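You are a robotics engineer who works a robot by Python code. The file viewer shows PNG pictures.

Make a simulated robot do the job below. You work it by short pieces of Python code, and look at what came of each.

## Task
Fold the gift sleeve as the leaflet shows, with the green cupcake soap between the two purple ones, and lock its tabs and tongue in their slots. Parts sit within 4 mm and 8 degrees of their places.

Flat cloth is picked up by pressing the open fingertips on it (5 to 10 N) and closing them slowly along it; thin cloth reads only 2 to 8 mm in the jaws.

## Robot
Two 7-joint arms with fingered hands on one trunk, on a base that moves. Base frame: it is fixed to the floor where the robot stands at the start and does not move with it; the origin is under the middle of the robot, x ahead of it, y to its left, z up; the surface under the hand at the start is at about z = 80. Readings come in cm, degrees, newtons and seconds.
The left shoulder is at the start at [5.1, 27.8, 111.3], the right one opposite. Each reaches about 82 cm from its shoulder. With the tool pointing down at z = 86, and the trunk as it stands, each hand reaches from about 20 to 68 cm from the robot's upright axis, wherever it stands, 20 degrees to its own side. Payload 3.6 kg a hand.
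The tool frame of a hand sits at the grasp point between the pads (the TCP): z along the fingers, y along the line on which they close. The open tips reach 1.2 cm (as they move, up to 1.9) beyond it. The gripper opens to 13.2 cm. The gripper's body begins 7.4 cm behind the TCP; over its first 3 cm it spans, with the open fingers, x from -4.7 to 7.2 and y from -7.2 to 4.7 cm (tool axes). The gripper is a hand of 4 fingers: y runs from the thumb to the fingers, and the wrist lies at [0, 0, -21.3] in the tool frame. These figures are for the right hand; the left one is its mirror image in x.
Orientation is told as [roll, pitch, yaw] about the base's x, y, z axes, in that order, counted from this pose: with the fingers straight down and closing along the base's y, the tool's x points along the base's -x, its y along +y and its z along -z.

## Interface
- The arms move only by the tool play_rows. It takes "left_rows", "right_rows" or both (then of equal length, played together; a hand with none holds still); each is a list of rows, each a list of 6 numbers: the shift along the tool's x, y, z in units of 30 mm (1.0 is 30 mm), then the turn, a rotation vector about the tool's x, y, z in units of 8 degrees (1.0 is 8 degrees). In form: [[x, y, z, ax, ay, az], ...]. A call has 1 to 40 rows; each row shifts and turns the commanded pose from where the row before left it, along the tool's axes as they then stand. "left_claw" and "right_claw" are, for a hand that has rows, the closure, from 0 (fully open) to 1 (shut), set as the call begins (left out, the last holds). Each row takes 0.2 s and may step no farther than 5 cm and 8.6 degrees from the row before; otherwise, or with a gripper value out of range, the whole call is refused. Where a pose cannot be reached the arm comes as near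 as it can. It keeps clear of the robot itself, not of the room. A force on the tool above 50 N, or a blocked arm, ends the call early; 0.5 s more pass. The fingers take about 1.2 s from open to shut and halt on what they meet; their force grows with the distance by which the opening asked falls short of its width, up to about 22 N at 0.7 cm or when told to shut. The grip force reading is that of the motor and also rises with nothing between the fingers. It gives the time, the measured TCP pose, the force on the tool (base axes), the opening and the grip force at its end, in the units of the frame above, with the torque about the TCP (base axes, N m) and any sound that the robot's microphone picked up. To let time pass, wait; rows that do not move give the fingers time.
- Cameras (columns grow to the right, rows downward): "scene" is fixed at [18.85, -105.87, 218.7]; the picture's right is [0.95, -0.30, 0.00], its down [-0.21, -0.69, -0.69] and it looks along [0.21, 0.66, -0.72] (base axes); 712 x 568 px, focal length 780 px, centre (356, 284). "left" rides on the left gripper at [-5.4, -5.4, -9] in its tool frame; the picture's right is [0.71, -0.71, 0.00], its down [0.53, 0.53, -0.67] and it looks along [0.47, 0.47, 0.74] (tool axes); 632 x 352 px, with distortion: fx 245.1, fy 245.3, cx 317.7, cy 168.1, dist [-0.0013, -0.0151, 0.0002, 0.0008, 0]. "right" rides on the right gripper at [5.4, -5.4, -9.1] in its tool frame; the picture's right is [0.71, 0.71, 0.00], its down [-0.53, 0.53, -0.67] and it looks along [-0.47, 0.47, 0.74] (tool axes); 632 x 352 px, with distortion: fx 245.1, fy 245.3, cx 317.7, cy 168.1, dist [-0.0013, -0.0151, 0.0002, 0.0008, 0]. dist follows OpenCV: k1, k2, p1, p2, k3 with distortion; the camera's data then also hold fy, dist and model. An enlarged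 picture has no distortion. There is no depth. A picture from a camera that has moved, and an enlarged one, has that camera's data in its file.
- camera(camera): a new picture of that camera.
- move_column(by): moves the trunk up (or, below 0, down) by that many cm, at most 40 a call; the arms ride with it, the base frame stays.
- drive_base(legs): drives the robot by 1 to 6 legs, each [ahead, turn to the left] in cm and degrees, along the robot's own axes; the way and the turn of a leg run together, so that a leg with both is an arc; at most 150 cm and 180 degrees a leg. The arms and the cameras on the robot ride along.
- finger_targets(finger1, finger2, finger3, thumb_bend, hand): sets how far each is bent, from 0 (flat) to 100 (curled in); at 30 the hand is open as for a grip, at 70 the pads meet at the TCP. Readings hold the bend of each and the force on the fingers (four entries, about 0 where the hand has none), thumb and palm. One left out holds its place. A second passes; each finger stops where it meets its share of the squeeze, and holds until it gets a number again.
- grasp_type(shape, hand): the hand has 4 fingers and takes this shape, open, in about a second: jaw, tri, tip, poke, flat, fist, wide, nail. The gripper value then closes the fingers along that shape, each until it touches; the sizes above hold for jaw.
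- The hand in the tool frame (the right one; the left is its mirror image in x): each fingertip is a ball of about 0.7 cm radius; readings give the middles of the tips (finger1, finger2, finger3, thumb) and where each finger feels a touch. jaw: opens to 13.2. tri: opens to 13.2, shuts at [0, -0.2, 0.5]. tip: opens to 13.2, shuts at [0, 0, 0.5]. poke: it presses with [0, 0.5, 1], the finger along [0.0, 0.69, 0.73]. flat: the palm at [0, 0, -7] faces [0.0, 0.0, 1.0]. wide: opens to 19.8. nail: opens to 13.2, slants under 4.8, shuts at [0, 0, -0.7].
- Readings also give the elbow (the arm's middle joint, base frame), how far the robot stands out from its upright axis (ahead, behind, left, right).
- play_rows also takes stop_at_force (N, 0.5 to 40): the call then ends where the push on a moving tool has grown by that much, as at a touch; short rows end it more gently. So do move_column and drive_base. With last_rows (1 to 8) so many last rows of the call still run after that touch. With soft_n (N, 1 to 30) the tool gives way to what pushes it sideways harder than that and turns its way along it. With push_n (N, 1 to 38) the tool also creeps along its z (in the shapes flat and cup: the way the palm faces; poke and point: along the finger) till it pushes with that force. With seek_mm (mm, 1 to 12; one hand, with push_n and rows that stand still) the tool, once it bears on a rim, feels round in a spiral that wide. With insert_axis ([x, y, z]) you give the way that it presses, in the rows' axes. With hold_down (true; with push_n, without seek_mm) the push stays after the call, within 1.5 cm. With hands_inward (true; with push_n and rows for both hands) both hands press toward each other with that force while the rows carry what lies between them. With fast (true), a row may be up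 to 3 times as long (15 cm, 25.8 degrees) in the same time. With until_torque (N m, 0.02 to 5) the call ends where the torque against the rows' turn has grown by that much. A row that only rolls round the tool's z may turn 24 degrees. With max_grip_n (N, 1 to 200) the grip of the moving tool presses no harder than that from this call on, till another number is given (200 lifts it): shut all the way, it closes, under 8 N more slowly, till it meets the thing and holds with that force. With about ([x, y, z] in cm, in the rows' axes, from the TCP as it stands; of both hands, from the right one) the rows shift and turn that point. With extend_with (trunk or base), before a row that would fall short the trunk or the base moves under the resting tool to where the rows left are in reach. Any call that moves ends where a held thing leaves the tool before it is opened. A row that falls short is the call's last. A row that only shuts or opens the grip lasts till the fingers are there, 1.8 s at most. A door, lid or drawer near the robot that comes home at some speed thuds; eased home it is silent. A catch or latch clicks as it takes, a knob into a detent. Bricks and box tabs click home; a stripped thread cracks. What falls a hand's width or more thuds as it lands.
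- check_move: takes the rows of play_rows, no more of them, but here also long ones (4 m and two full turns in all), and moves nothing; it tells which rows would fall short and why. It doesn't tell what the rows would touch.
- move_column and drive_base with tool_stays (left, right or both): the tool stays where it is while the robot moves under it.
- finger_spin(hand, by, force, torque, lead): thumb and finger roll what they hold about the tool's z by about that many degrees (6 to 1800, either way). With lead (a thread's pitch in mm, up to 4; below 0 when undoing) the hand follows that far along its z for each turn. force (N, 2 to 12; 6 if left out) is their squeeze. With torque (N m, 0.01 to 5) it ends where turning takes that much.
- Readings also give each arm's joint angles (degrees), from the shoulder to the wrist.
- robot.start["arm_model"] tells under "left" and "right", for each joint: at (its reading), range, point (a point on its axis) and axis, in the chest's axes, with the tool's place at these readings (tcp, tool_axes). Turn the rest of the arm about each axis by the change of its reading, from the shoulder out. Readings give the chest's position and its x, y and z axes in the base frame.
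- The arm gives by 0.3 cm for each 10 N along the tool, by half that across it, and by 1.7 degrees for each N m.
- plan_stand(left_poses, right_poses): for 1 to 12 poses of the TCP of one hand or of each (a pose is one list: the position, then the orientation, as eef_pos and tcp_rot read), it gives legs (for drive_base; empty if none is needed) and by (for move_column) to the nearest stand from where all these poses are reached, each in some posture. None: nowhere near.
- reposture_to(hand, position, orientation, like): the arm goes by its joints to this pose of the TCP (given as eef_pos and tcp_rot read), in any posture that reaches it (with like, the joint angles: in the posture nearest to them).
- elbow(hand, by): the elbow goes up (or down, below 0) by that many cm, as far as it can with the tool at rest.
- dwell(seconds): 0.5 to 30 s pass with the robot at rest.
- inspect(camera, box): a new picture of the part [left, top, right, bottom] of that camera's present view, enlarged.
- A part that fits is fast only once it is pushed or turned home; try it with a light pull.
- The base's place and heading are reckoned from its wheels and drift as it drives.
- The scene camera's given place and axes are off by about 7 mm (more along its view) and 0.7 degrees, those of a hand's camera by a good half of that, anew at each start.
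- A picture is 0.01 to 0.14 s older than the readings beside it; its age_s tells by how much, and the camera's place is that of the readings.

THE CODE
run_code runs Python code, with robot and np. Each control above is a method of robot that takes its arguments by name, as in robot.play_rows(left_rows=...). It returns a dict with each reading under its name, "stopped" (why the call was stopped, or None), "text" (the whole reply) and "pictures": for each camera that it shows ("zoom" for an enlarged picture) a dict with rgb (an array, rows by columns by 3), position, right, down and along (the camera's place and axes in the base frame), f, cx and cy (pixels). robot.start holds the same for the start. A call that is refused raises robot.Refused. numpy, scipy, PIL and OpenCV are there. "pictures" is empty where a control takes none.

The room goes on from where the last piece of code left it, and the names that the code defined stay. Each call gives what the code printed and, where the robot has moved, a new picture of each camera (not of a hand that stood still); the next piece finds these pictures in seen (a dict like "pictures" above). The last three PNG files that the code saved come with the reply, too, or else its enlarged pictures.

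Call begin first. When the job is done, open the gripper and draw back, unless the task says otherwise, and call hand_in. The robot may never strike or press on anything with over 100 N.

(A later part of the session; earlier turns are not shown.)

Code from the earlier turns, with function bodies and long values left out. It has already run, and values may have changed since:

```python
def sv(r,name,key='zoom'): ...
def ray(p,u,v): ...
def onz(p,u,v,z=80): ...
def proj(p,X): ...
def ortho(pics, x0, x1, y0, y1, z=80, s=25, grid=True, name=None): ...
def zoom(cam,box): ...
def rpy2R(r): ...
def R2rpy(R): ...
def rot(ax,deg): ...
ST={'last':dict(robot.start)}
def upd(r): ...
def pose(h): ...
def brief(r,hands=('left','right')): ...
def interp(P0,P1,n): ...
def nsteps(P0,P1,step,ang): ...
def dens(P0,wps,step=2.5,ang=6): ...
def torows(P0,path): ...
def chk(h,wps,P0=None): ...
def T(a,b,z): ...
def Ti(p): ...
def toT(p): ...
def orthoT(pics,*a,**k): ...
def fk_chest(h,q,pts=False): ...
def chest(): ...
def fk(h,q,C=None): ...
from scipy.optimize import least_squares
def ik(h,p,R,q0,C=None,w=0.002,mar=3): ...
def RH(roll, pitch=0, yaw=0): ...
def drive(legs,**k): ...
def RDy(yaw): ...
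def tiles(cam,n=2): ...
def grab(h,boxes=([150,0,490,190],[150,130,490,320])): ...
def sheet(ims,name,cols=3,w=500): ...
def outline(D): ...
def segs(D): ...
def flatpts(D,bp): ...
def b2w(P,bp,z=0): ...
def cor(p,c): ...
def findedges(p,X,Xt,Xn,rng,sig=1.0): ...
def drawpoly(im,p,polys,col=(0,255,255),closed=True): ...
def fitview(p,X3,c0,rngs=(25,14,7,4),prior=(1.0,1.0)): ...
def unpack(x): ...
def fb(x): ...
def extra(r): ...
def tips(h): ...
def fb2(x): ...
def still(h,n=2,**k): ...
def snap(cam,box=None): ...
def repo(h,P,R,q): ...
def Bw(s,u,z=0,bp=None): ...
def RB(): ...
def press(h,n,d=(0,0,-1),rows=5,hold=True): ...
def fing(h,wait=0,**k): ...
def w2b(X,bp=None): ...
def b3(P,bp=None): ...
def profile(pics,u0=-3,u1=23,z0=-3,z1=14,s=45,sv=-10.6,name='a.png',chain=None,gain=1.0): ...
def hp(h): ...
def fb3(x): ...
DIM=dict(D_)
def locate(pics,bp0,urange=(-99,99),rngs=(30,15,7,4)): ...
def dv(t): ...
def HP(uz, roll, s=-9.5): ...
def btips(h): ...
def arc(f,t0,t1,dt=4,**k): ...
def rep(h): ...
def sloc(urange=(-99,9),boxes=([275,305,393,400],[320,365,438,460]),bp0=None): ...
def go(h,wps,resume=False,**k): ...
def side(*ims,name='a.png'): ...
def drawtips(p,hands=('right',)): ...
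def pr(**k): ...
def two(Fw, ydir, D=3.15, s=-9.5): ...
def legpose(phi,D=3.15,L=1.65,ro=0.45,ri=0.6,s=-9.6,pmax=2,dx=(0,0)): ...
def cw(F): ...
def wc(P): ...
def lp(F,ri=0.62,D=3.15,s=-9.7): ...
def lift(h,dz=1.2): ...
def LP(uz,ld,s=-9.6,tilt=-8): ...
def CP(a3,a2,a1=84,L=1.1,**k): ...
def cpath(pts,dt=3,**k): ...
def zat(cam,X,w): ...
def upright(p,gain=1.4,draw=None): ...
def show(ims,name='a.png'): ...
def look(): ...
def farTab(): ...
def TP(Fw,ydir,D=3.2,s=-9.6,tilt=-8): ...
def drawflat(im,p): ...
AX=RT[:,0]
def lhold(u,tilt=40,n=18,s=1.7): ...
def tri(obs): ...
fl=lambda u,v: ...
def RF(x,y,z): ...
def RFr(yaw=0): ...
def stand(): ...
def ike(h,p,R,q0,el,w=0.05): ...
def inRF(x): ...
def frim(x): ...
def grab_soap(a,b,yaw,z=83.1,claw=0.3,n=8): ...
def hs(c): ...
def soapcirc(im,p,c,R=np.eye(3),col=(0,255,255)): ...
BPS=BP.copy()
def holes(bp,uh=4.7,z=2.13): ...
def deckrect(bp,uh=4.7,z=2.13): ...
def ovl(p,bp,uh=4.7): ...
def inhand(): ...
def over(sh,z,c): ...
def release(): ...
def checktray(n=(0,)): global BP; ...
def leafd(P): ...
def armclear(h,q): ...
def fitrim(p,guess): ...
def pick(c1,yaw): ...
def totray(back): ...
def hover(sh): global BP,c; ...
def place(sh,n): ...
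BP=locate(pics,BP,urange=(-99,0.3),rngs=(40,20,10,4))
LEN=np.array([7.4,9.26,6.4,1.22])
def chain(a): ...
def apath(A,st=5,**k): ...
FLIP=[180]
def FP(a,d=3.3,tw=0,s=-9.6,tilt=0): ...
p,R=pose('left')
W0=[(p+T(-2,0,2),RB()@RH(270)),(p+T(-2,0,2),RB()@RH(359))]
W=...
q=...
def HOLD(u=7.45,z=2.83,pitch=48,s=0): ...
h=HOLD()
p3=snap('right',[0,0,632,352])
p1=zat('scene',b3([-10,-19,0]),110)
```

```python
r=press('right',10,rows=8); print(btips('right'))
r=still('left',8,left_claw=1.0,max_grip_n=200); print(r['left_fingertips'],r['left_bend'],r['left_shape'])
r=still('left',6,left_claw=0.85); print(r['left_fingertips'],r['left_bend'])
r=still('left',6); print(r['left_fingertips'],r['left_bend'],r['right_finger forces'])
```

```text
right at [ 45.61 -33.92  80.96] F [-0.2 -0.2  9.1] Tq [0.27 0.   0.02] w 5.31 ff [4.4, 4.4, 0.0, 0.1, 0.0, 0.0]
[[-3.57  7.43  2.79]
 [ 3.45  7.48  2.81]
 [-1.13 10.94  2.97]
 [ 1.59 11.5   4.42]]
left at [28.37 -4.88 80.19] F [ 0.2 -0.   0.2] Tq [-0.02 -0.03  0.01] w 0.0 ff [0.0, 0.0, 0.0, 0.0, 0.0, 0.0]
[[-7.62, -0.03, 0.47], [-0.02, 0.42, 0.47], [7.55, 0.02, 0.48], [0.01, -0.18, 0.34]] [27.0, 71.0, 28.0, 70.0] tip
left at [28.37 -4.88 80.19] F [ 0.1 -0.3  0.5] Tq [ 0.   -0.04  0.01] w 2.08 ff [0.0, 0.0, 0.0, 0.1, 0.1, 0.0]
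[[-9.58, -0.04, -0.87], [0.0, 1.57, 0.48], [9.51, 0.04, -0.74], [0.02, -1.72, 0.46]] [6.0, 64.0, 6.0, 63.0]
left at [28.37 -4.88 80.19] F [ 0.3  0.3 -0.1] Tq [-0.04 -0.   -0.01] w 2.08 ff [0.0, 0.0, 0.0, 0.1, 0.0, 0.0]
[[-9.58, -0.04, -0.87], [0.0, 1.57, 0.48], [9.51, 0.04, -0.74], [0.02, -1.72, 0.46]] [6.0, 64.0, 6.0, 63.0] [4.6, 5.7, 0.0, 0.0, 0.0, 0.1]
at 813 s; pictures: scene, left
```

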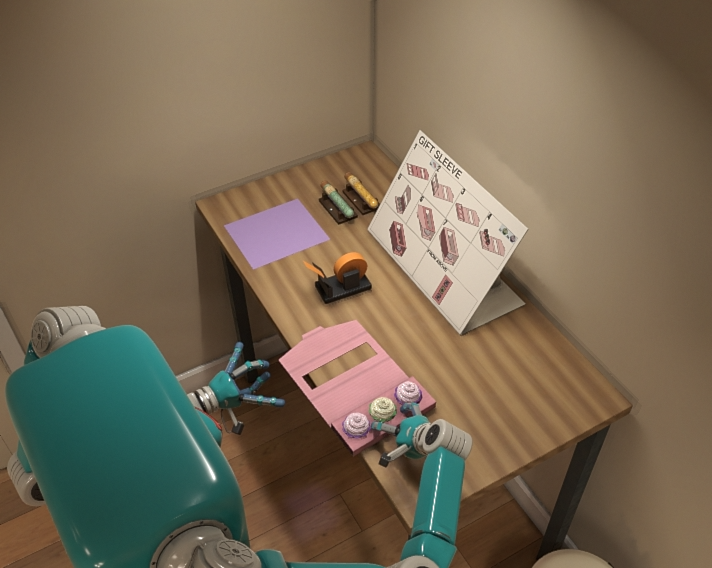

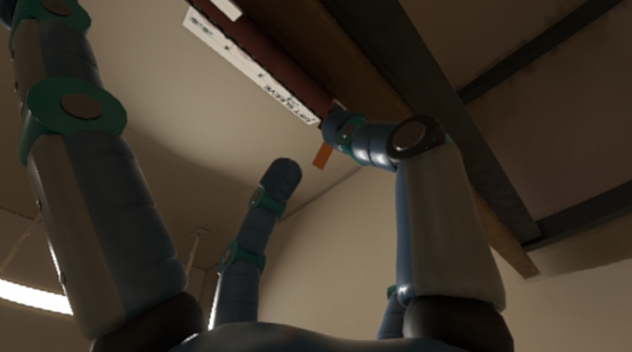

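```python
YAW=[-16]
def FP(a,d=3.3,tw=0,s=-9.6,tilt=0,yaw=None,off=0):
    C=chain(a); fd=180-sum(a[:3]); uz=C[2]+d*dv(fd)+off*dv(fd+90)
    R=RB()@RH(fd-tw)@rot([1,0,0],tilt)@rot([0,0,1],FLIP[0])@rot([0,1,0],YAW[0] if yaw is None else yaw); return (b3([s,uz[0],uz[1]])-R@np.array([0,0,0.5]),R)
W=[FP((0,0,0),s=-14),FP((0,0,0))]+apath([(0,0,0,0),(90,15,0,0),(107,30,0,0),(55,105,0,0),(65,60,0,0)],st=20)
r=chk('left',W)
r=go('left',[FP((0,0,0),s=-14)],step=1,ang=4); print(btips('left'))
r=go('left',[FP((0,0,0))],step=0.5,stop_at_force=2.5,cmd=True); print(btips('left'))
p1=zat('scene',b3([-10,-19,0]),110)
show([p1['rgb'],upright(snap('left',[158,0,474,176]))])
```

```text
left hand would fall short: row 5, 6, 7, 8, 9, 10, 11, 12, 13, 14, 15, 16 (row 5: joint 4 at its end (1 is at the shoulder); short by 6.7 cm and 20.0 degrees; another posture of the arm reaches the last pose; with extend_with the robot looks for a place from which the rows are in reach)
left fingertips at the last pose, as now bent (base frame): [[35.7, -16.3, 89.9], [41.4, -21.3, 96.2], [43.9, -24.9, 104.9], [40.6, -18.7, 98.1]]
left at [29.   -4.61 80.07] err [ 0.05  0.08 -0.03] [0.12 0.08 0.15] F [0.1 1.  0.4] w 2.08 ff [0.1, 0.0, 0.0, 0.1, 0.0, 0.0]
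[[-17.87 -11.19  -0.19]
 [-13.96 -20.04   1.44]
 [-12.54 -29.52  -0.07]
 [-13.98 -20.07  -1.85]]
left at [33.37 -4.32 80.01] err [ 0.04  0.04 -0.09] [0.12 0.08 0.15] F [-1.1  0.9 -0.1] w 2.08 ff [0.0, 0.1, 0.0, 0.0, 0.0, 0.0]
[[-13.49 -11.16  -0.25]
 [ -9.57 -20.     1.38]
 [ -8.15 -29.48  -0.13]
 [ -9.59 -20.03  -1.91]]
at 817 s; pictures: scene, left, a.png
```

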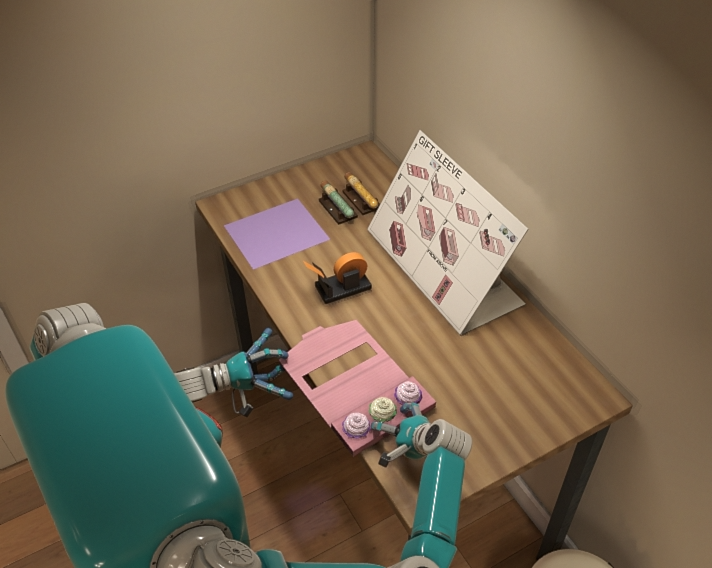

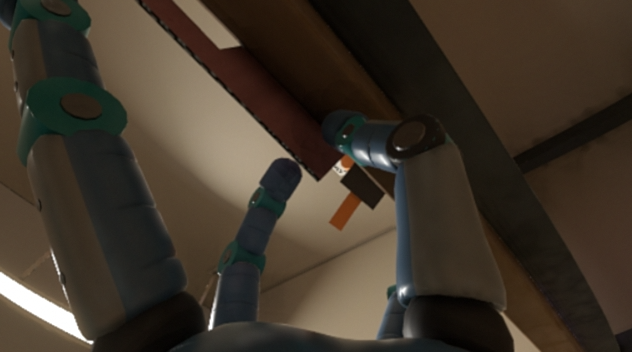

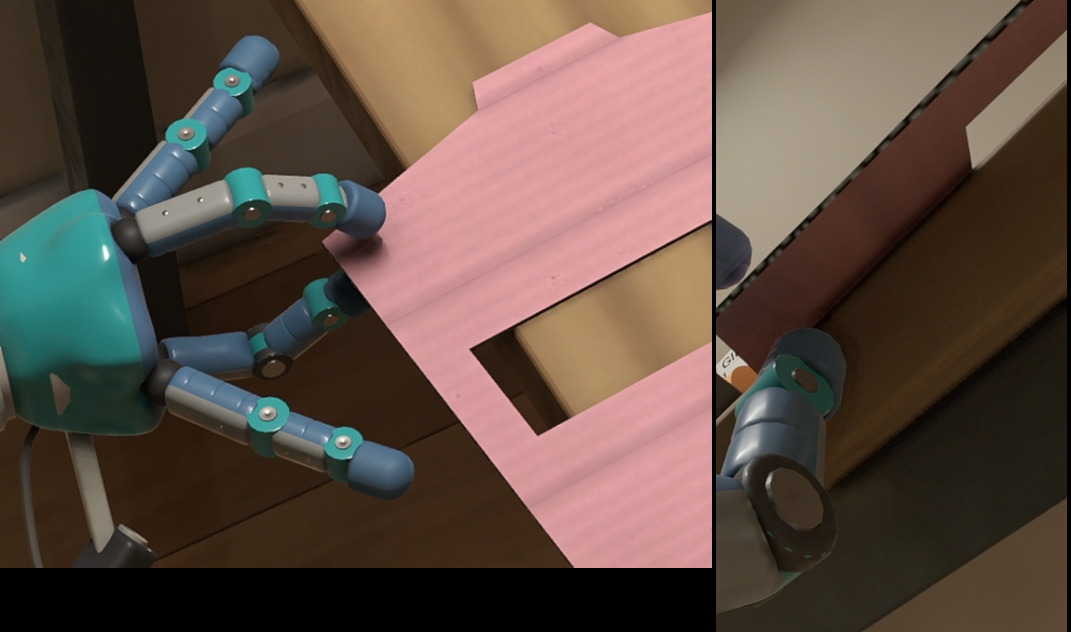

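```python
r=go('left',[FP((0,0,0),off=-0.1)],step=0.5,cmd=True,quiet=True)
r=still('left',8,left_claw=1.0); print(r['left_fingertips'],btips('left'),r['left_joint angles'])
A=[(0,0,0,0),(90,15,0,0),(107,30,0,0),(55,105,0,0),(65,60,0,0)]
for y in (-16,0):
    W=[FP((0,0,0),yaw=y)]+apath(A,st=15,yaw=y); r=chk('left',W)
    q=np.array(ST['last']['left_joint angles'])
    for w in W[::2]:
        q,e=ik('left',w[0],w[1],q); print(w2b(w[0]).round(1),q.round(0),round(e,2),Ti(fk('left',q)[2][3]).round(0))
```

```text
left at [33.45 -4.35 80.29] F [ 0.3 -0.9 -0.1] Tq [ 0.    0.02 -0.01] w 0.0 ff [0.0, 19.7, 0.0, 0.0, 19.7, 0.0]
[[-7.49, 0.01, 0.4], [-0.03, 0.42, 0.45], [8.48, -0.03, -0.08], [-0.02, -0.49, 0.43]] [[-11.63 -12.78   0.09]
 [ -9.54 -19.94   0.51]
 [ -7.73 -28.27   0.07]
 [ -9.56 -19.96  -0.4 ]] [-20.4, 17.9, -13.8, 114.0, -28.1, 2.6, 40.2]
left hand would fall short: row 4, 5, 6, 7, 8, 9, 10, 11, 12, 13, 14, 15 (row 4: joint 4 at its end (1 is at the shoulder); short by 2.7 cm and 8.0 degrees; another posture of the arm reaches the last pose; with extend_with the robot looks for a place from which the rows are in reach)
left fingertips at the last pose, as now bent (base frame): [[37.6, -16.8, 91.2], [40.9, -20.4, 96.9], [43.9, -24.1, 103.9], [40.7, -19.7, 97.4]]
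[-10.1 -20.1  -0.1] [-21.  18. -14. 113. -28.   3.  40.] 0.0 [-16.   4.  84.]
[-10.1 -16.8  10.9] [ -8.  35. -27. 140. -21. -43.  11.] 0.0 [-9. 13. 86.]
[-10.1  -8.   18.2] [ -9. -20. -31. 141. -30. -62. -72.] 1.21 [ -7. -16.  84.]
[-10.1   3.3  19.6] [  9. -20. -51. 122. -61. -81. -76.] 0.0 [  1. -16.  85.]
[-10.1  11.5  15.6] [ 26. -20. -60.  95. -67. -95. -80.] 0.0 [  7. -17.  87.]
[-10.1  10.1  14.3] [ 26. -17. -62.  96. -68. -96. -86.] 0.0 [  8. -16.  86.]
[-10.1   8.5  11.9] [ 25. -13. -64.  95. -69. -96. -90.] 0.0 [  7. -13.  86.]
[-10.1   6.9  12.9] [ 24. -11. -63. 101. -68. -95. -87.] 0.0 [  7. -12.  85.]
[-10.1   4.2  17. ] [ 20. -11. -57. 115. -62. -93. -80.] 0.0 [  6. -12.  84.]
every row is in reach
left fingertips at the last pose, as now bent (base frame): [[39.5, -16.0, 90.9], [40.8, -20.4, 96.9], [41.7, -24.9, 104.0], [40.6, -19.7, 97.4]]
[-10.1 -20.   -0.1] [-25.  -5.  -9. 114. -37.   2.  30.] 0.0 [-17.  -8.  84.]
[-10.1 -16.7  10.8] [-19.   6. -23. 134. -43. -28.   2.] 0.0 [-15.  -3.  83.]
[-10.1  -8.   18.1] [ -6.  -0. -40. 137. -53. -52. -37.] 0.0 [-7. -6. 82.]
[-10.1   3.3  19.4] [  4. -11. -53. 122. -68. -62. -64.] 0.0 [ -2. -12.  83.]
[-10.1  11.3  15.5] [ 11. -16. -59. 102. -77. -67. -80.] 0.0 [  1. -15.  84.]
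[-10.1   9.9  14.3] [ 10. -13. -59. 104. -76. -67. -87.] 0.0 [  1. -13.  83.]
[-10.1   8.3  11.9] [ 10.  -8. -60. 104. -76. -67. -92.] 0.0 [  0. -11.  83.]
[-10.1   6.8  12.8] [  8.  -7. -58. 108. -75. -66. -88.] 0.0 [ -0. -10.  82.]
[-10.1   4.1  16.9] [  6.  -8. -55. 118. -71. -63. -77.] 0.0 [ -1. -10.  82.]
at 820 s; pictures: scene, left
```

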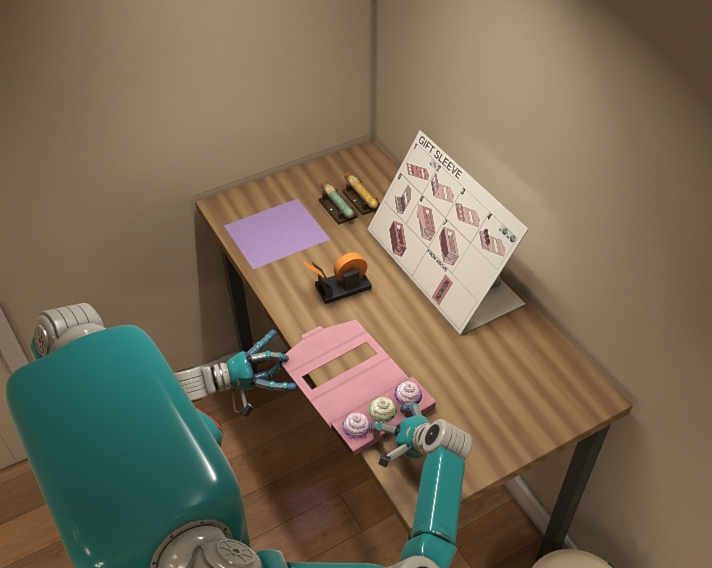

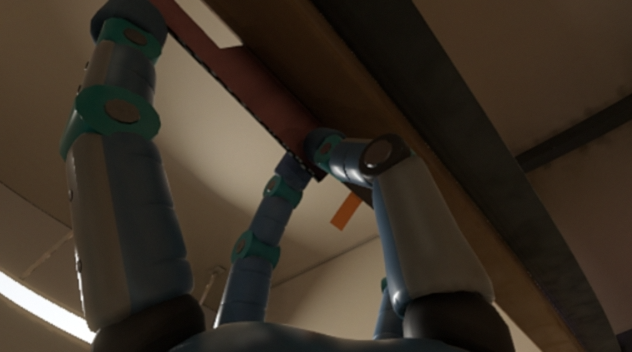

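```python
r=fing('left',wait=0.8,finger1=0,finger3=0)
YAW[0]=-3
A=[(0,0,0,0),(90,15,0,0),(107,30,0,0),(55,105,0,0),(65,60,0,0)]
r=chk('left',[FP((0,0,0))]+apath(A,st=15))
r=go('left',[FP((0,0,0),off=-0.1)],step=1,ang=3,cmd=True); rep('left')
def st():
    L=ST['last']; print('   L tips',btips('left')[[1,3]].round(2).tolist(),'tool',L['left_fingertips'][1],L['left_fingertips'][3],'R ff',L['right_finger forces'],'R tips',btips('right')[:2].round(2).tolist())
r=go('left',apath([(0,0,0,0),(30,12,3,0)],st=3),step=1.2,ang=4,cmd=True,resume=True); still('left',3); st()
show([zat('scene',b3([-3,-5,5]),170)['rgb'],upright(snap('left',[0,0,632,352]))])
```

```text
left tips [[-9.8, 0.03, -1.19], [-0.03, 0.42, 0.45], [9.8, 0.02, -1.15], [-0.02, -0.49, 0.43]] bend [0.0, 71.0, 0.0, 69.0] ff [0.1, 19.6, 0.0, 0.0, 19.8, 0.1]
every row is in reach
left fingertips at the last pose, as now bent (base frame): [[37.1, -15.4, 89.1], [40.8, -20.4, 96.8], [41.4, -25.8, 105.1], [40.6, -19.7, 97.4]]
left at [33.43 -4.49 80.16] err [ 0.11 -0.02 -0.04] [ 0.01 -0.3   0.15] F [ 1.3 -2.9 -1.2] w 8.47 ff [0.0, 19.8, 0.0, 0.0, 19.8, 0.0]
left at [33.41 -4.49 80.14] F [ 1.7 -2.8 -0.7] Tq [ 0.01 -0.03 -0.06] w 8.47 ff [0.0, 19.8, 0.1, 0.0, 19.7, 0.0]
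   tips [[-9.57, -19.91, 0.36], [-9.59, -19.92, -0.55]] touch [None, [0.02, 0.17, 0.45], None, [0.0, -0.18, 0.4]] other ff [4.8, 5.3, 0.0, 0.1, 0.0, 0.0]
left at [33.72 -8.77 92.39] err [0.08 0.03 0.04] [-0.02  0.07 -0.03] F [-0.7  0.9 -0.8] w 8.47 ff [0.0, 20.0, 0.1, 0.1, 20.6, 0.0]
left at [33.73 -8.77 92.39] F [-0.1  0.2 -1.8] Tq [-0.01  0.05 -0.03] w 8.47 ff [0.0, 20.1, 0.1, 0.0, 20.6, 0.0]
   L tips [[-9.56, -15.33, 12.45], [-9.58, -15.98, 11.81]] tool [-0.03, 0.42, 0.45] [-0.02, -0.49, 0.43] R ff [4.8, 5.2, 0.0, 0.0, 0.0, 0.0] R tips [[-3.6, 7.31, 2.78], [3.48, 7.48, 2.76]]
at 829 s; pictures: scene, left, a.png
```

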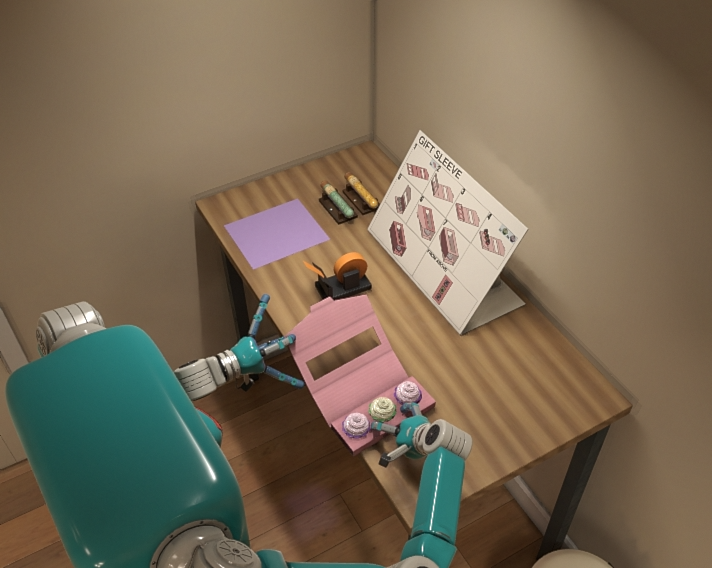

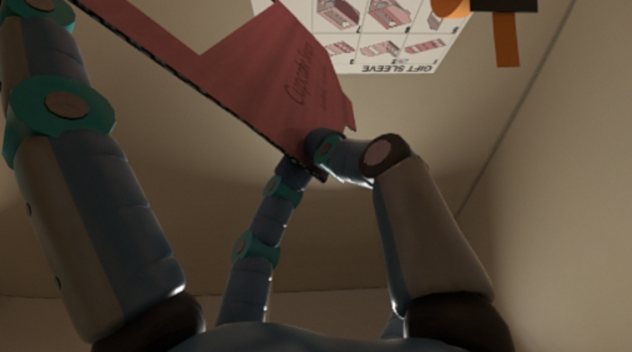

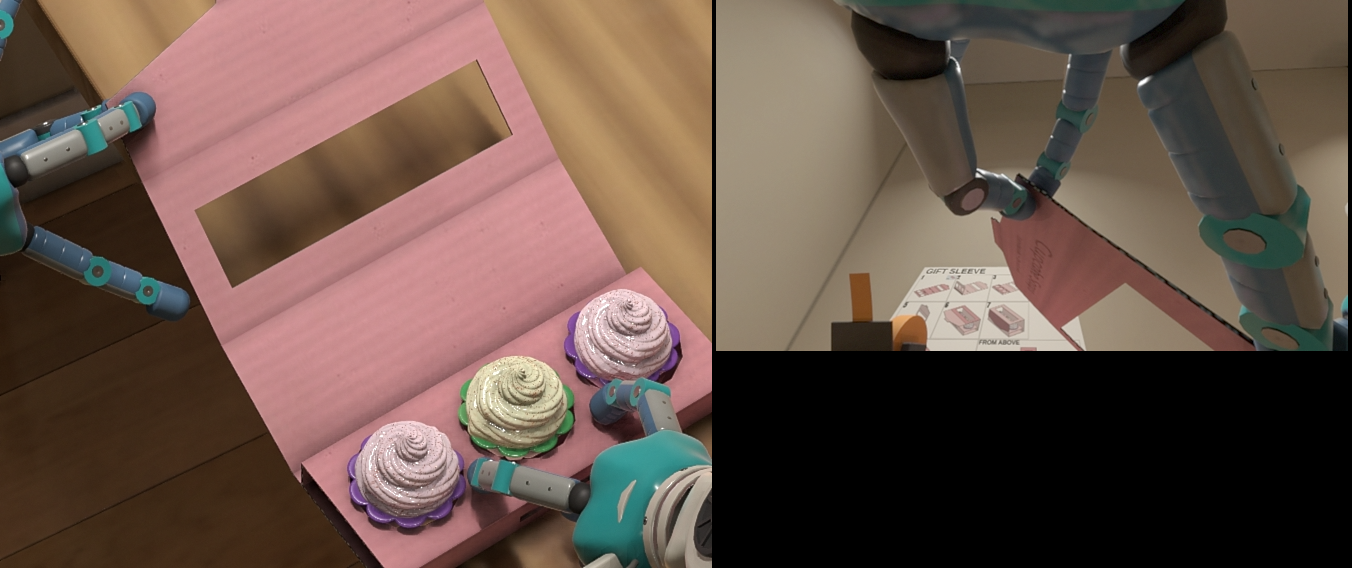

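```python
print(DIM)
r=go('left',apath([(30,12,3,0),(60,20,4,0),(92,24,4,0)],st=3),step=1.2,ang=4,cmd=True,resume=True); still('left',3); st()
CUM=np.r_[0,np.cumsum(LEN)]
def lid3(SU,a,bp=None,off=0):
    # points (s, distance along the lid) -> world
    SU=np.atleast_2d(np.array(SU,float)); a=list(a)+[0]*(4-len(a)); C=chain(a); D=180-np.cumsum(a)
    i=np.clip(np.searchsorted(CUM,SU[:,1],'right')-1,0,3); e=np.stack([np.cos(np.radians(D[i])),np.sin(np.radians(D[i]))],1)
    uz=C[i]+e*(SU[:,1]-CUM[i])[:,None]+off*np.stack([-e[:,1],e[:,0]],1); return b3(np.c_[SU[:,0],uz],bp)
def drawlid(p,a,bp,col=(0,255,255),gain=1.0):
    im=(255*(p['rgb']/255.)**(1/gain)).astype(np.uint8)
    half=[(10.6,0),(10.6,7.4),(10.6,16.66),(10.6,21.06),(3.0,23.06),(2.5,24.28)]
    drawpoly(im,p,[lid3(half+[(-s,d) for s,d in half[::-1]],a,bp),lid3([(8.8,9.71),(8.8,14.17),(-8.8,14.17),(-8.8,9.71)],a,bp),deckrect(bp)],col); return im
p=zat('scene',b3([0,2,11]),190); show([drawlid(p,(92,24,4),BPS),upright(snap('left',[0,0,632,352]))])
```

```text
{'W': np.float64(10.609983351746079), 'uend': np.float64(21.28571573819508), 'tab': np.float64(0.22147094682385698), 'ts': np.float64(5.506362926296275), 'tl': np.float64(1.4269508200662546), 'hu': np.float64(15.62652942319756), 'hs': np.float64(6.801553632823933), 'hr': np.float64(2.8171186871196694), 's0': np.float64(0.6022714204877546), 's1': np.float64(0.9895348352207022), 'sl': np.float64(1.6923411540320081), 'g0': np.float64(9.69420909871665), 'g1': np.float64(10.262414702124095), 'gl': np.float64(3.147412012759034), 'w0': np.float64(-14.174649683440627), 'w1': np.float64(-9.715990101221747), 'wl': np.float64(8.803585047289502), 'fc': np.float64(-21.091661195943004), 'fm': np.float64(-23.077173197015842), 'ft': np.float64(-24.293034389519285), 'm0':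 np.float64(3.012117360207275), 'm1': np.float64(2.4889777152240624)}
left at [ 35.48 -30.29  98.66] err [ 0.2   0.08 -0.04] [ 0.39 -0.12  0.6 ] F [1.9 0.1 2.6] w 8.47 ff [0.0, 19.6, 0.1, 0.0, 20.6, 0.0]
left at [ 35.49 -30.34  98.64] F [ 1.8 -0.5  1.7] Tq [ 0.02  0.03 -0.02] w 8.47 ff [0.1, 19.7, 0.0, 0.0, 20.6, 0.1]
   L tips [[-9.44, 6.31, 18.18], [-9.47, 5.53, 18.65]] tool [-0.03, 0.42, 0.45] [-0.02, -0.49, 0.43] R ff [4.6, 5.5, 0.0, 0.0, 0.1, 0.0] R tips [[-3.68, 7.41, 2.8], [3.39, 7.58, 2.79]]
at 837 s; pictures: scene, left, a.png
```

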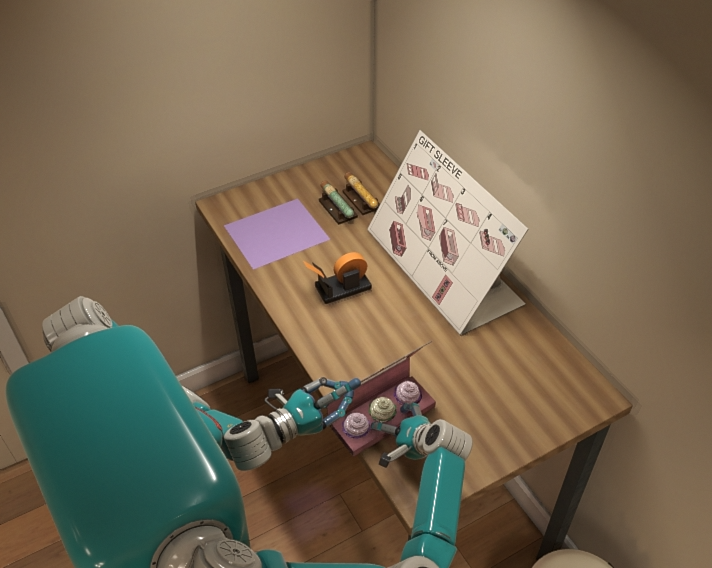

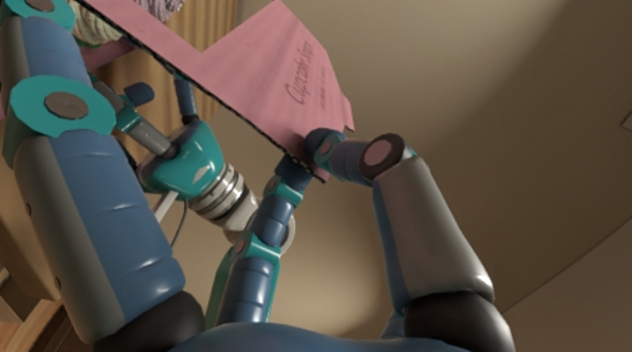

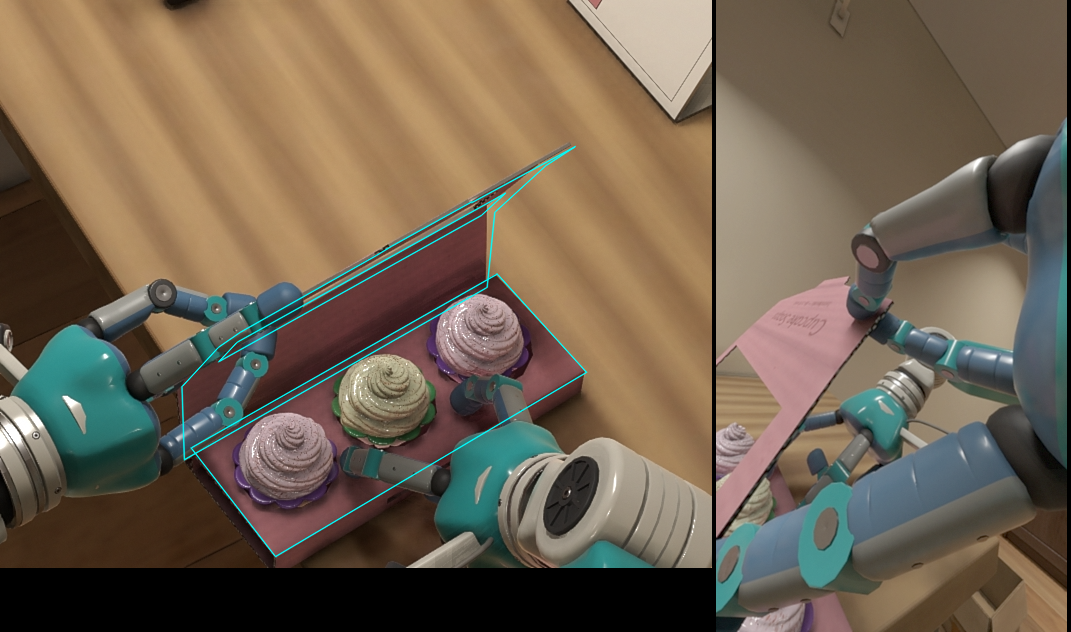

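```python
def lidlook(a,c=(0,4,9),w=150,extra_=None):
    p=zat('scene',b3(c),w); ims=[drawlid(p,a,BPS,gain=1.4)]
    if extra_: ims+=extra_
    show(ims); return p
r=go('left',apath([(92,24,4,0),(106,36,4,0)],st=2),step=0.6,ang=3,cmd=True,resume=True,stop_at_force=4); still('left',4); st()
p=lidlook((106,36,4),extra_=[upright(snap('right',[300,0,632,185]))])
```

```text
left at [ 36.   -36.47  94.69] err [ 0.25 -0.01 -0.08] [-0.1  -0.37  0.47] F [ 1.  -0.5  2. ] w 8.47 ff [0.0, 19.7, 0.0, 0.1, 20.7, 0.1]
left at [ 36.   -36.46  94.7 ] F [ 0.4 -1.   1.9] Tq [ 0.02  0.03 -0.02] w 8.47 ff [0.0, 19.8, 0.0, 0.0, 20.7, 0.0]
   L tips [[-9.4, 12.3, 14.13], [-9.43, 11.8, 14.88]] tool [-0.03, 0.42, 0.45] [-0.02, -0.49, 0.43] R ff [4.2, 5.7, 0.0, 0.0, 0.0, 0.1] R tips [[-3.7, 7.41, 2.81], [3.38, 7.59, 2.79]]
at 841 s; pictures: scene, left, a.png
```

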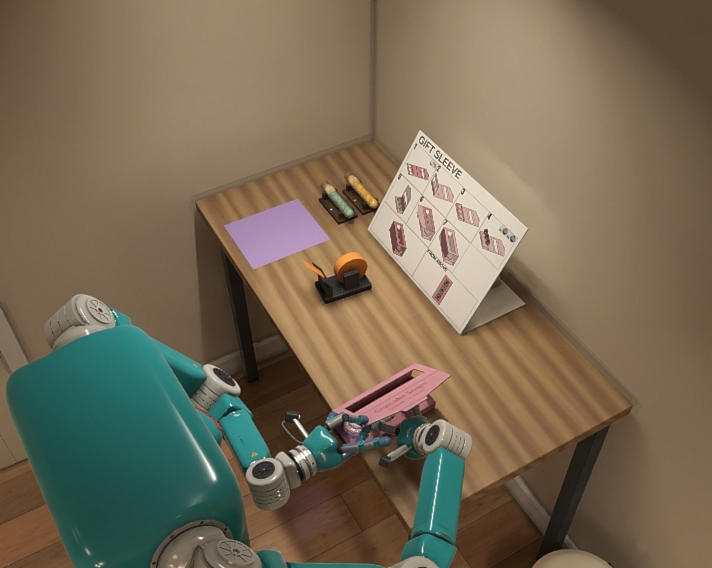

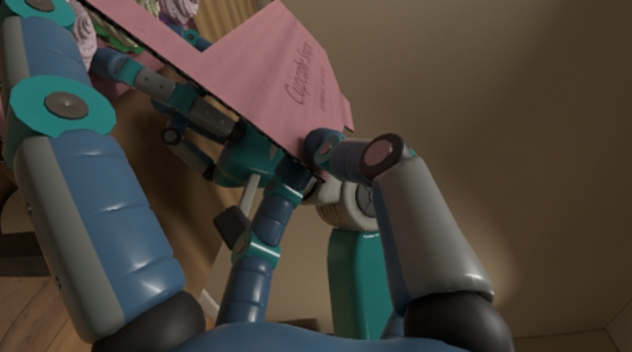

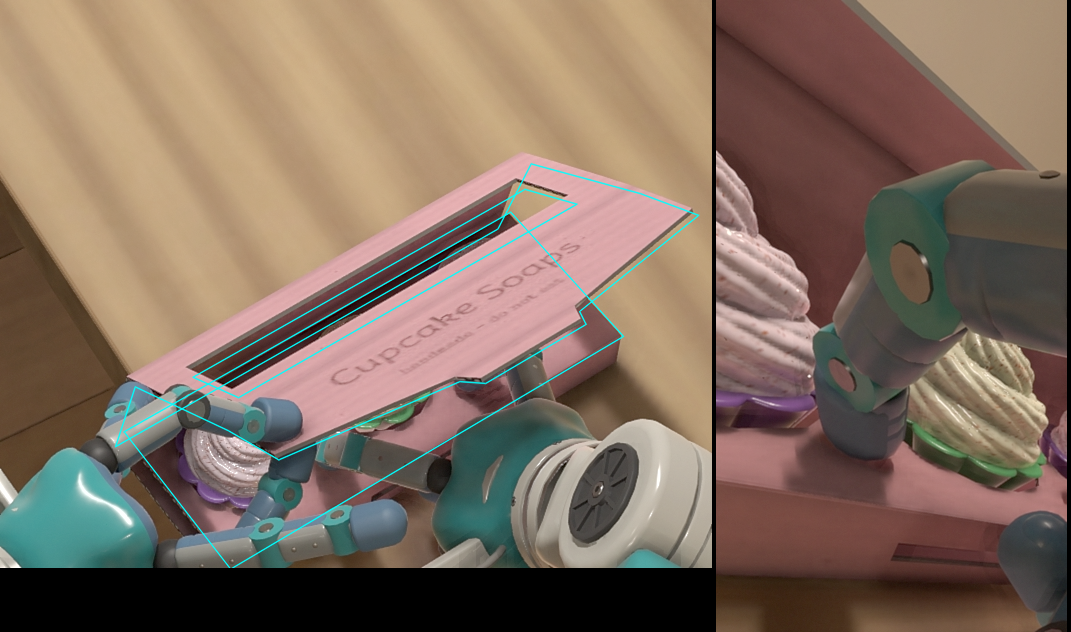

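```python
def fitlid(p,obs,a0,bp=None,off=0.1):
    bp=BPS if bp is None else bp
    SU=np.array([o[0] for o in obs]); uv=np.array([o[1] for o in obs],float)
    f=lambda a: np.r_[(proj(p,lid3(SU,a,bp,off))-uv).ravel(),0.05*(a-np.array(a0))]
    s=least_squares(f,np.array(a0,float)); print('angles',s.x.round(1),'res',s.fun[:-len(a0)].round(1)); return s.x
a=fitlid(p,[((10.6,7.41),(523,152)),((10.6,21.06),(693,209)),((8.8,9.71),(516,179)),((8.8,14.17),(568,195)),((3.0,23.06),(577,305)),((-10.6,7.41),(128,376)),((-8.8,9.71),(186,368))],(104,36,4))
print(chain(a), w2b(pose('left')[0]))
```

```text
angles [102.   40.9   4.7] res [ 1.   1.  -0.3  0.1  1.8 -0.1  2.  -0.1 -3.   1.   0.1 -0.8 -0.  -1.9]
[[ 0.   -0.1 ]
 [ 1.54  7.14]
 [ 8.92 12.73]
 [14.33 16.16]
 [15.36 16.81]] [-9.85 12.12 14.5 ]
at 841 s; pictures: none, as the robot has not moved
```

```python
D=3.6
r=go('left',[FP((102,41,4.7),d=D,tw=-1.5)]+apath([(102,41,4.7,0),(107,37,4.7,0)],st=1,d=D),step=0.3,ang=2,cmd=True,resume=True,stop_at_force=3); still('left',6); st()
p=lidlook((107,37,4.7))
```

```text
left at [ 36.14 -37.14  94.21] err [ 0.34 -0.02 -0.29] [ 0.09 -0.27  0.51] F [-0.2  0.   0.7] w 8.47 ff [0.0, 20.1, 0.0, 0.0, 20.4, 0.1]
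left at [ 36.18 -37.13  94.49] F [0.8 0.5 1. ] Tq [-0.    0.03  0.01] w 8.47 ff [0.1, 20.2, 0.0, 0.0, 20.4, 0.1]
   L tips [[-9.27, 12.96, 13.91], [-9.3, 12.5, 14.69]] tool [-0.03, 0.42, 0.45] [-0.02, -0.49, 0.43] R ff [4.1, 5.7, 0.0, 0.1, 0.0, 0.0] R tips [[-3.7, 7.4, 2.81], [3.39, 7.58, 2.79]]
at 844 s; pictures: scene, left, a.png
```

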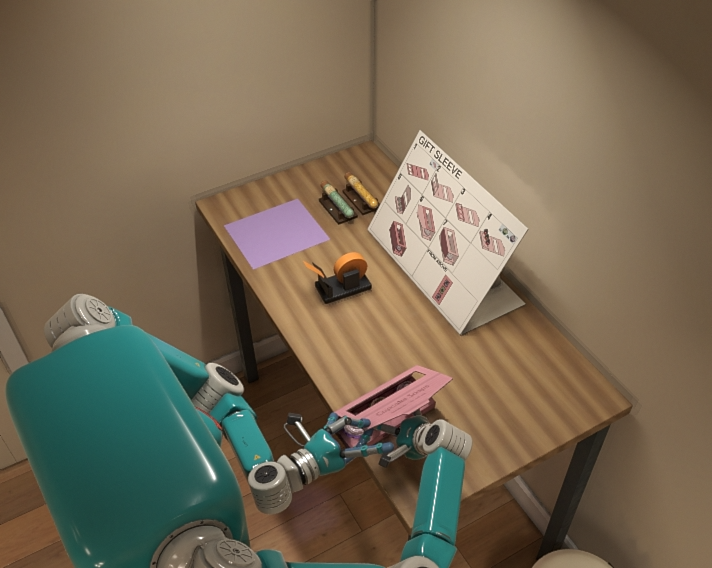

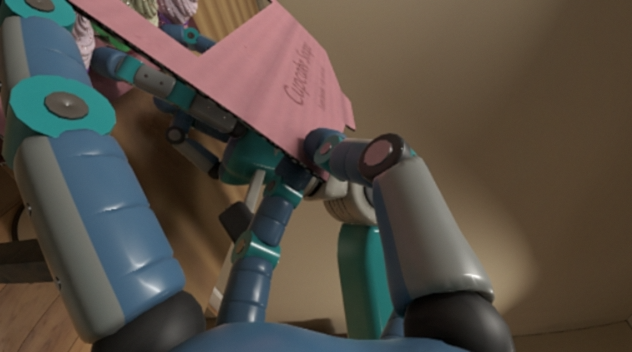

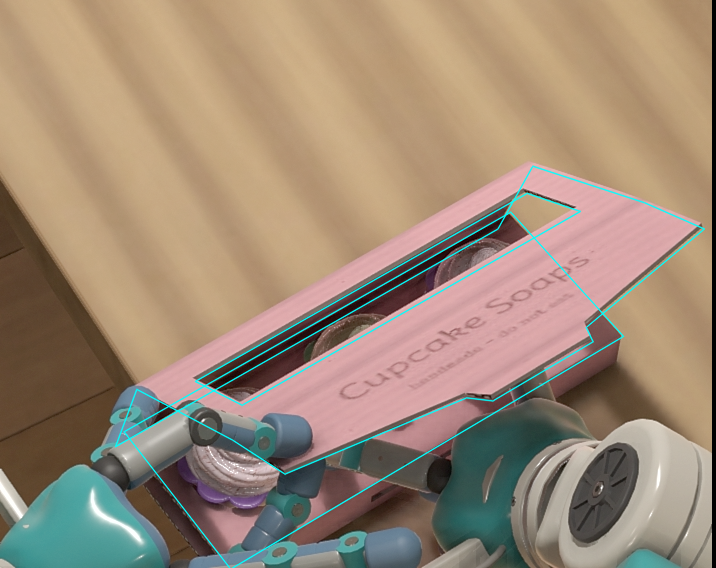

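```python
A=[(107,37,4.7,0),(78,50,4,0),(60,72,4,0),(56,92,4,0)]
r=chk('left',apath(A+[(54,108,3,0)],st=15,d=D))
r=go('left',apath(A,st=2.5,d=D),step=0.8,ang=3,cmd=True,resume=True,stop_at_force=5); still('left',4); st()
p=lidlook((56,92,4),c=(0,3,8),extra_=[upright(snap('left',[0,0,632,352]))])
```

```text
every row is in reach
left fingertips at the last pose, as now bent (base frame): [[37.2, -15.4, 87.3], [41.9, -23.9, 89.4], [43.6, -33.2, 92.4], [41.8, -23.7, 90.3]]
left at [ 35.5  -31.21  92.92] err [0.14 0.08 0.08] [-0.11 -0.28  0.1 ] F [ 1.2 -1.2  1. ] w 8.47 ff [0.1, 19.8, 0.1, 0.1, 20.5, 0.1]
left at [ 35.5  -31.21  92.93] F [ 1.1 -1.   1.3] Tq [-0.02  0.    0.02] w 8.47 ff [0.0, 19.8, 0.0, 0.1, 20.5, 0.0]
   L tips [[-9.51, 6.99, 12.34], [-9.53, 6.57, 13.14]] tool [-0.03, 0.42, 0.45] [-0.02, -0.49, 0.43] R ff [3.8, 5.9, 0.0, 0.0, 0.1, 0.0] R tips [[-3.69, 7.39, 2.8], [3.3, 7.45, 2.71]]
at 852 s; pictures: scene, left, a.png
```

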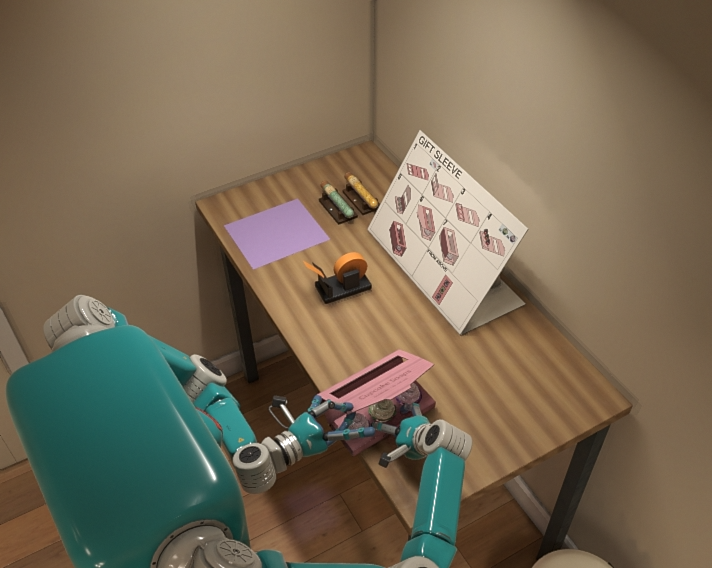

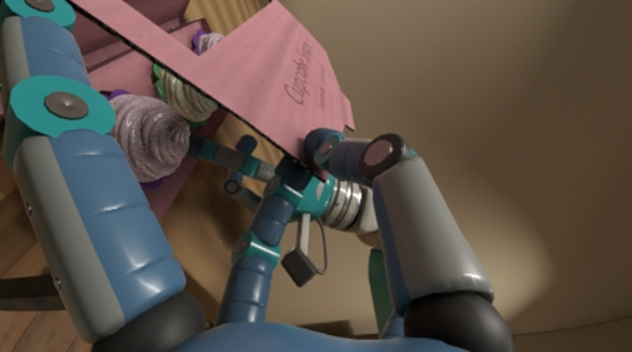

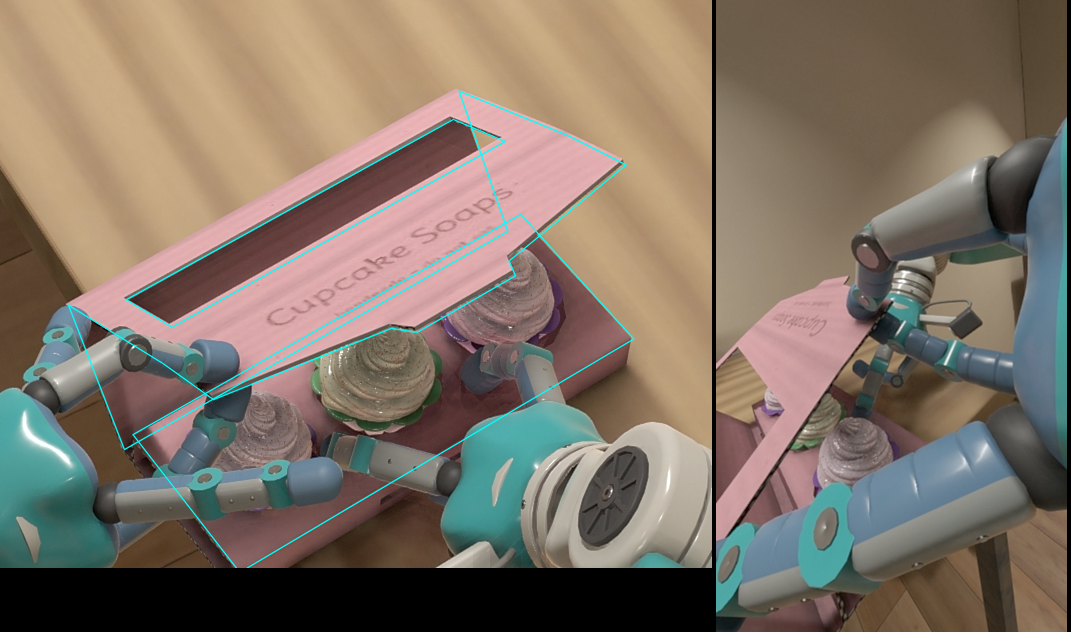

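```python
A=[(56,92,4,0),(54,106,3,0)]
r=go('left',apath(A,st=1.5,d=D),step=0.4,ang=3,cmd=True,resume=True,stop_at_force=3); still('left',6); st()
p=lidlook((54,106,3),c=(0,3,8),extra_=[upright(snap('left',[0,0,632,352]))])
```

```text
left at [ 35.78 -32.24  90.16] err [ 0.36 -0.04 -0.15] [ 0.1  -0.2   0.18] F [ 1.3 -1.3  1.4] w 8.47 ff [0.0, 19.8, 0.1, 0.0, 20.5, 0.0]
left at [ 35.77 -32.22  90.17] F [ 1.3 -0.6 -0.3] Tq [-0.01  0.02 -0.02] w 8.47 ff [0.0, 19.9, 0.0, 0.1, 20.5, 0.1]
   L tips [[-9.3, 7.94, 9.55], [-9.33, 7.69, 10.43]] tool [-0.03, 0.42, 0.45] [-0.02, -0.49, 0.43] R ff [3.7, 6.0, 0.0, 0.0, 0.0, 0.0] R tips [[-3.7, 7.39, 2.8], [3.29, 7.45, 2.71]]
at 855 s; pictures: scene, left, a.png
```

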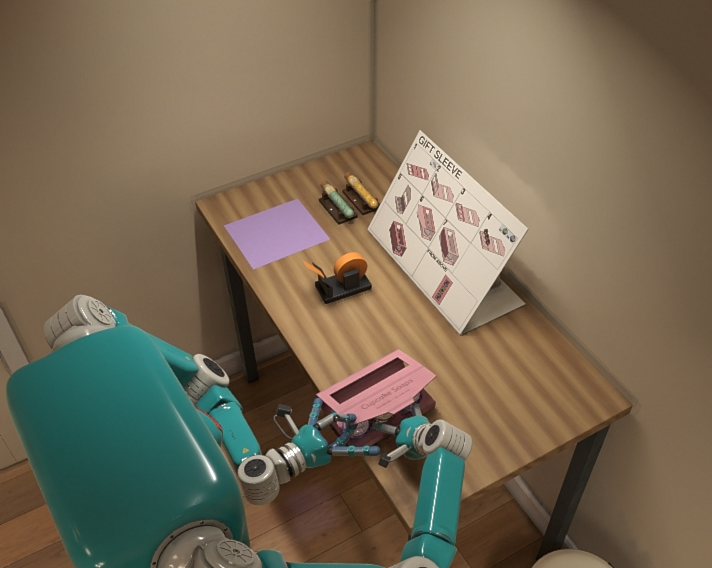

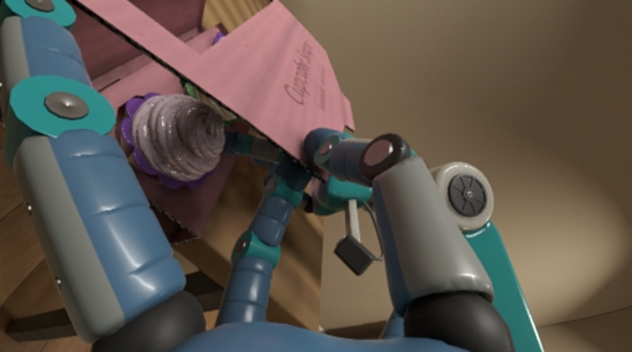

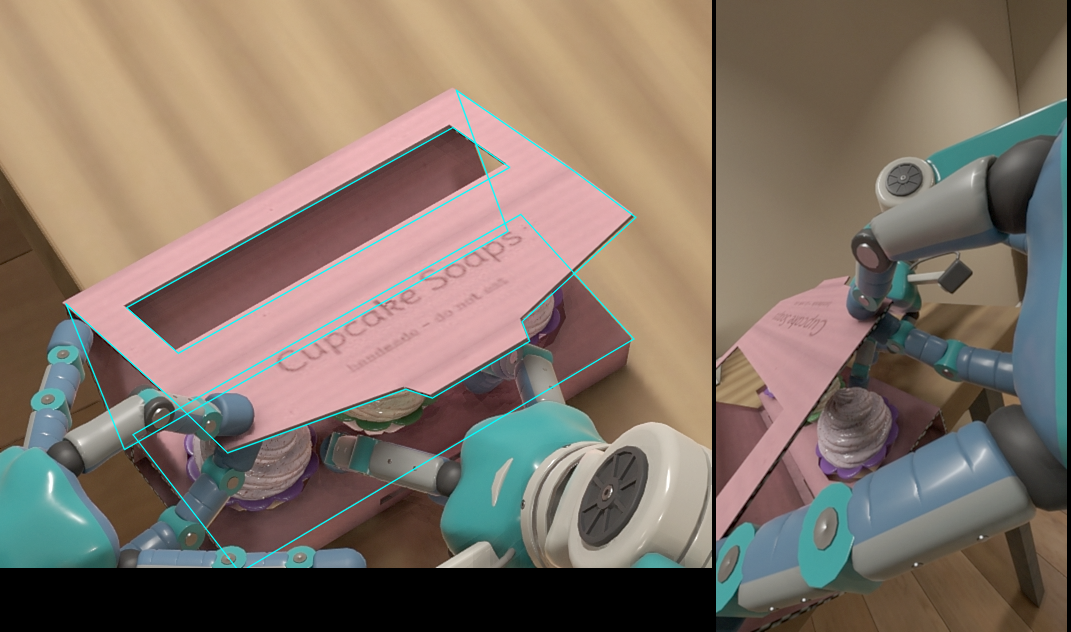

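```python
A=[(54,106,3,0),(71,75,0,0)]
r=go('left',apath(A,st=2,d=D),step=0.6,ang=3,cmd=True,resume=True); still('left',4); st()
r=fing('left',wait=0.5,finger2=58,thumb_bend=58)
r=go('left',[FP((71,75,0),d=D,s=-14)],step=1,resume=True); upd(robot.dwell(seconds=.5))
p=lidlook((71,75,0),c=(0,3,8),extra_=[upright(snap('left',[0,0,632,352]))])
```

```text
left at [ 35.77 -32.55  94.  ] err [ 0.31  0.1  -0.3 ] [ 0.06 -0.09  0.2 ] F [ 2.   1.  -0.1] w 8.47 ff [0.0, 19.8, 0.0, 0.0, 19.9, 0.0]
left at [ 35.76 -32.55  94.  ] F [3.1 0.6 0.4] Tq [-0.02  0.02 -0.02] w 8.47 ff [0.1, 19.9, 0.1, 0.0, 19.9, 0.1]
   L tips [[-9.34, 8.39, 13.42], [-9.36, 7.89, 14.18]] tool [-0.03, 0.42, 0.45] [-0.02, -0.49, 0.43] R ff [3.6, 6.3, 0.0, 0.0, 0.0, 0.1] R tips [[-3.71, 7.4, 2.8], [3.29, 7.45, 2.71]]
left tips [[-9.8, 0.03, -1.19], [-0.04, 2.86, 0.56], [9.8, 0.02, -1.15], [-0.01, -2.83, 0.51]] bend [0.0, 57.0, 0.0, 57.0] ff [0.0, 0.0, 0.0, 0.0, 0.1, 0.0]
left at [ 31.17 -32.96  94.4 ] err [0.1  0.02 0.1 ] [-0.05 -0.03  0.15] F [-0.1 -0.8 -0.3] w 8.86 ff [0.0, 0.1, 0.0, 0.0, 0.0, 0.0]
at 863 s; pictures: scene, left, a.png
```

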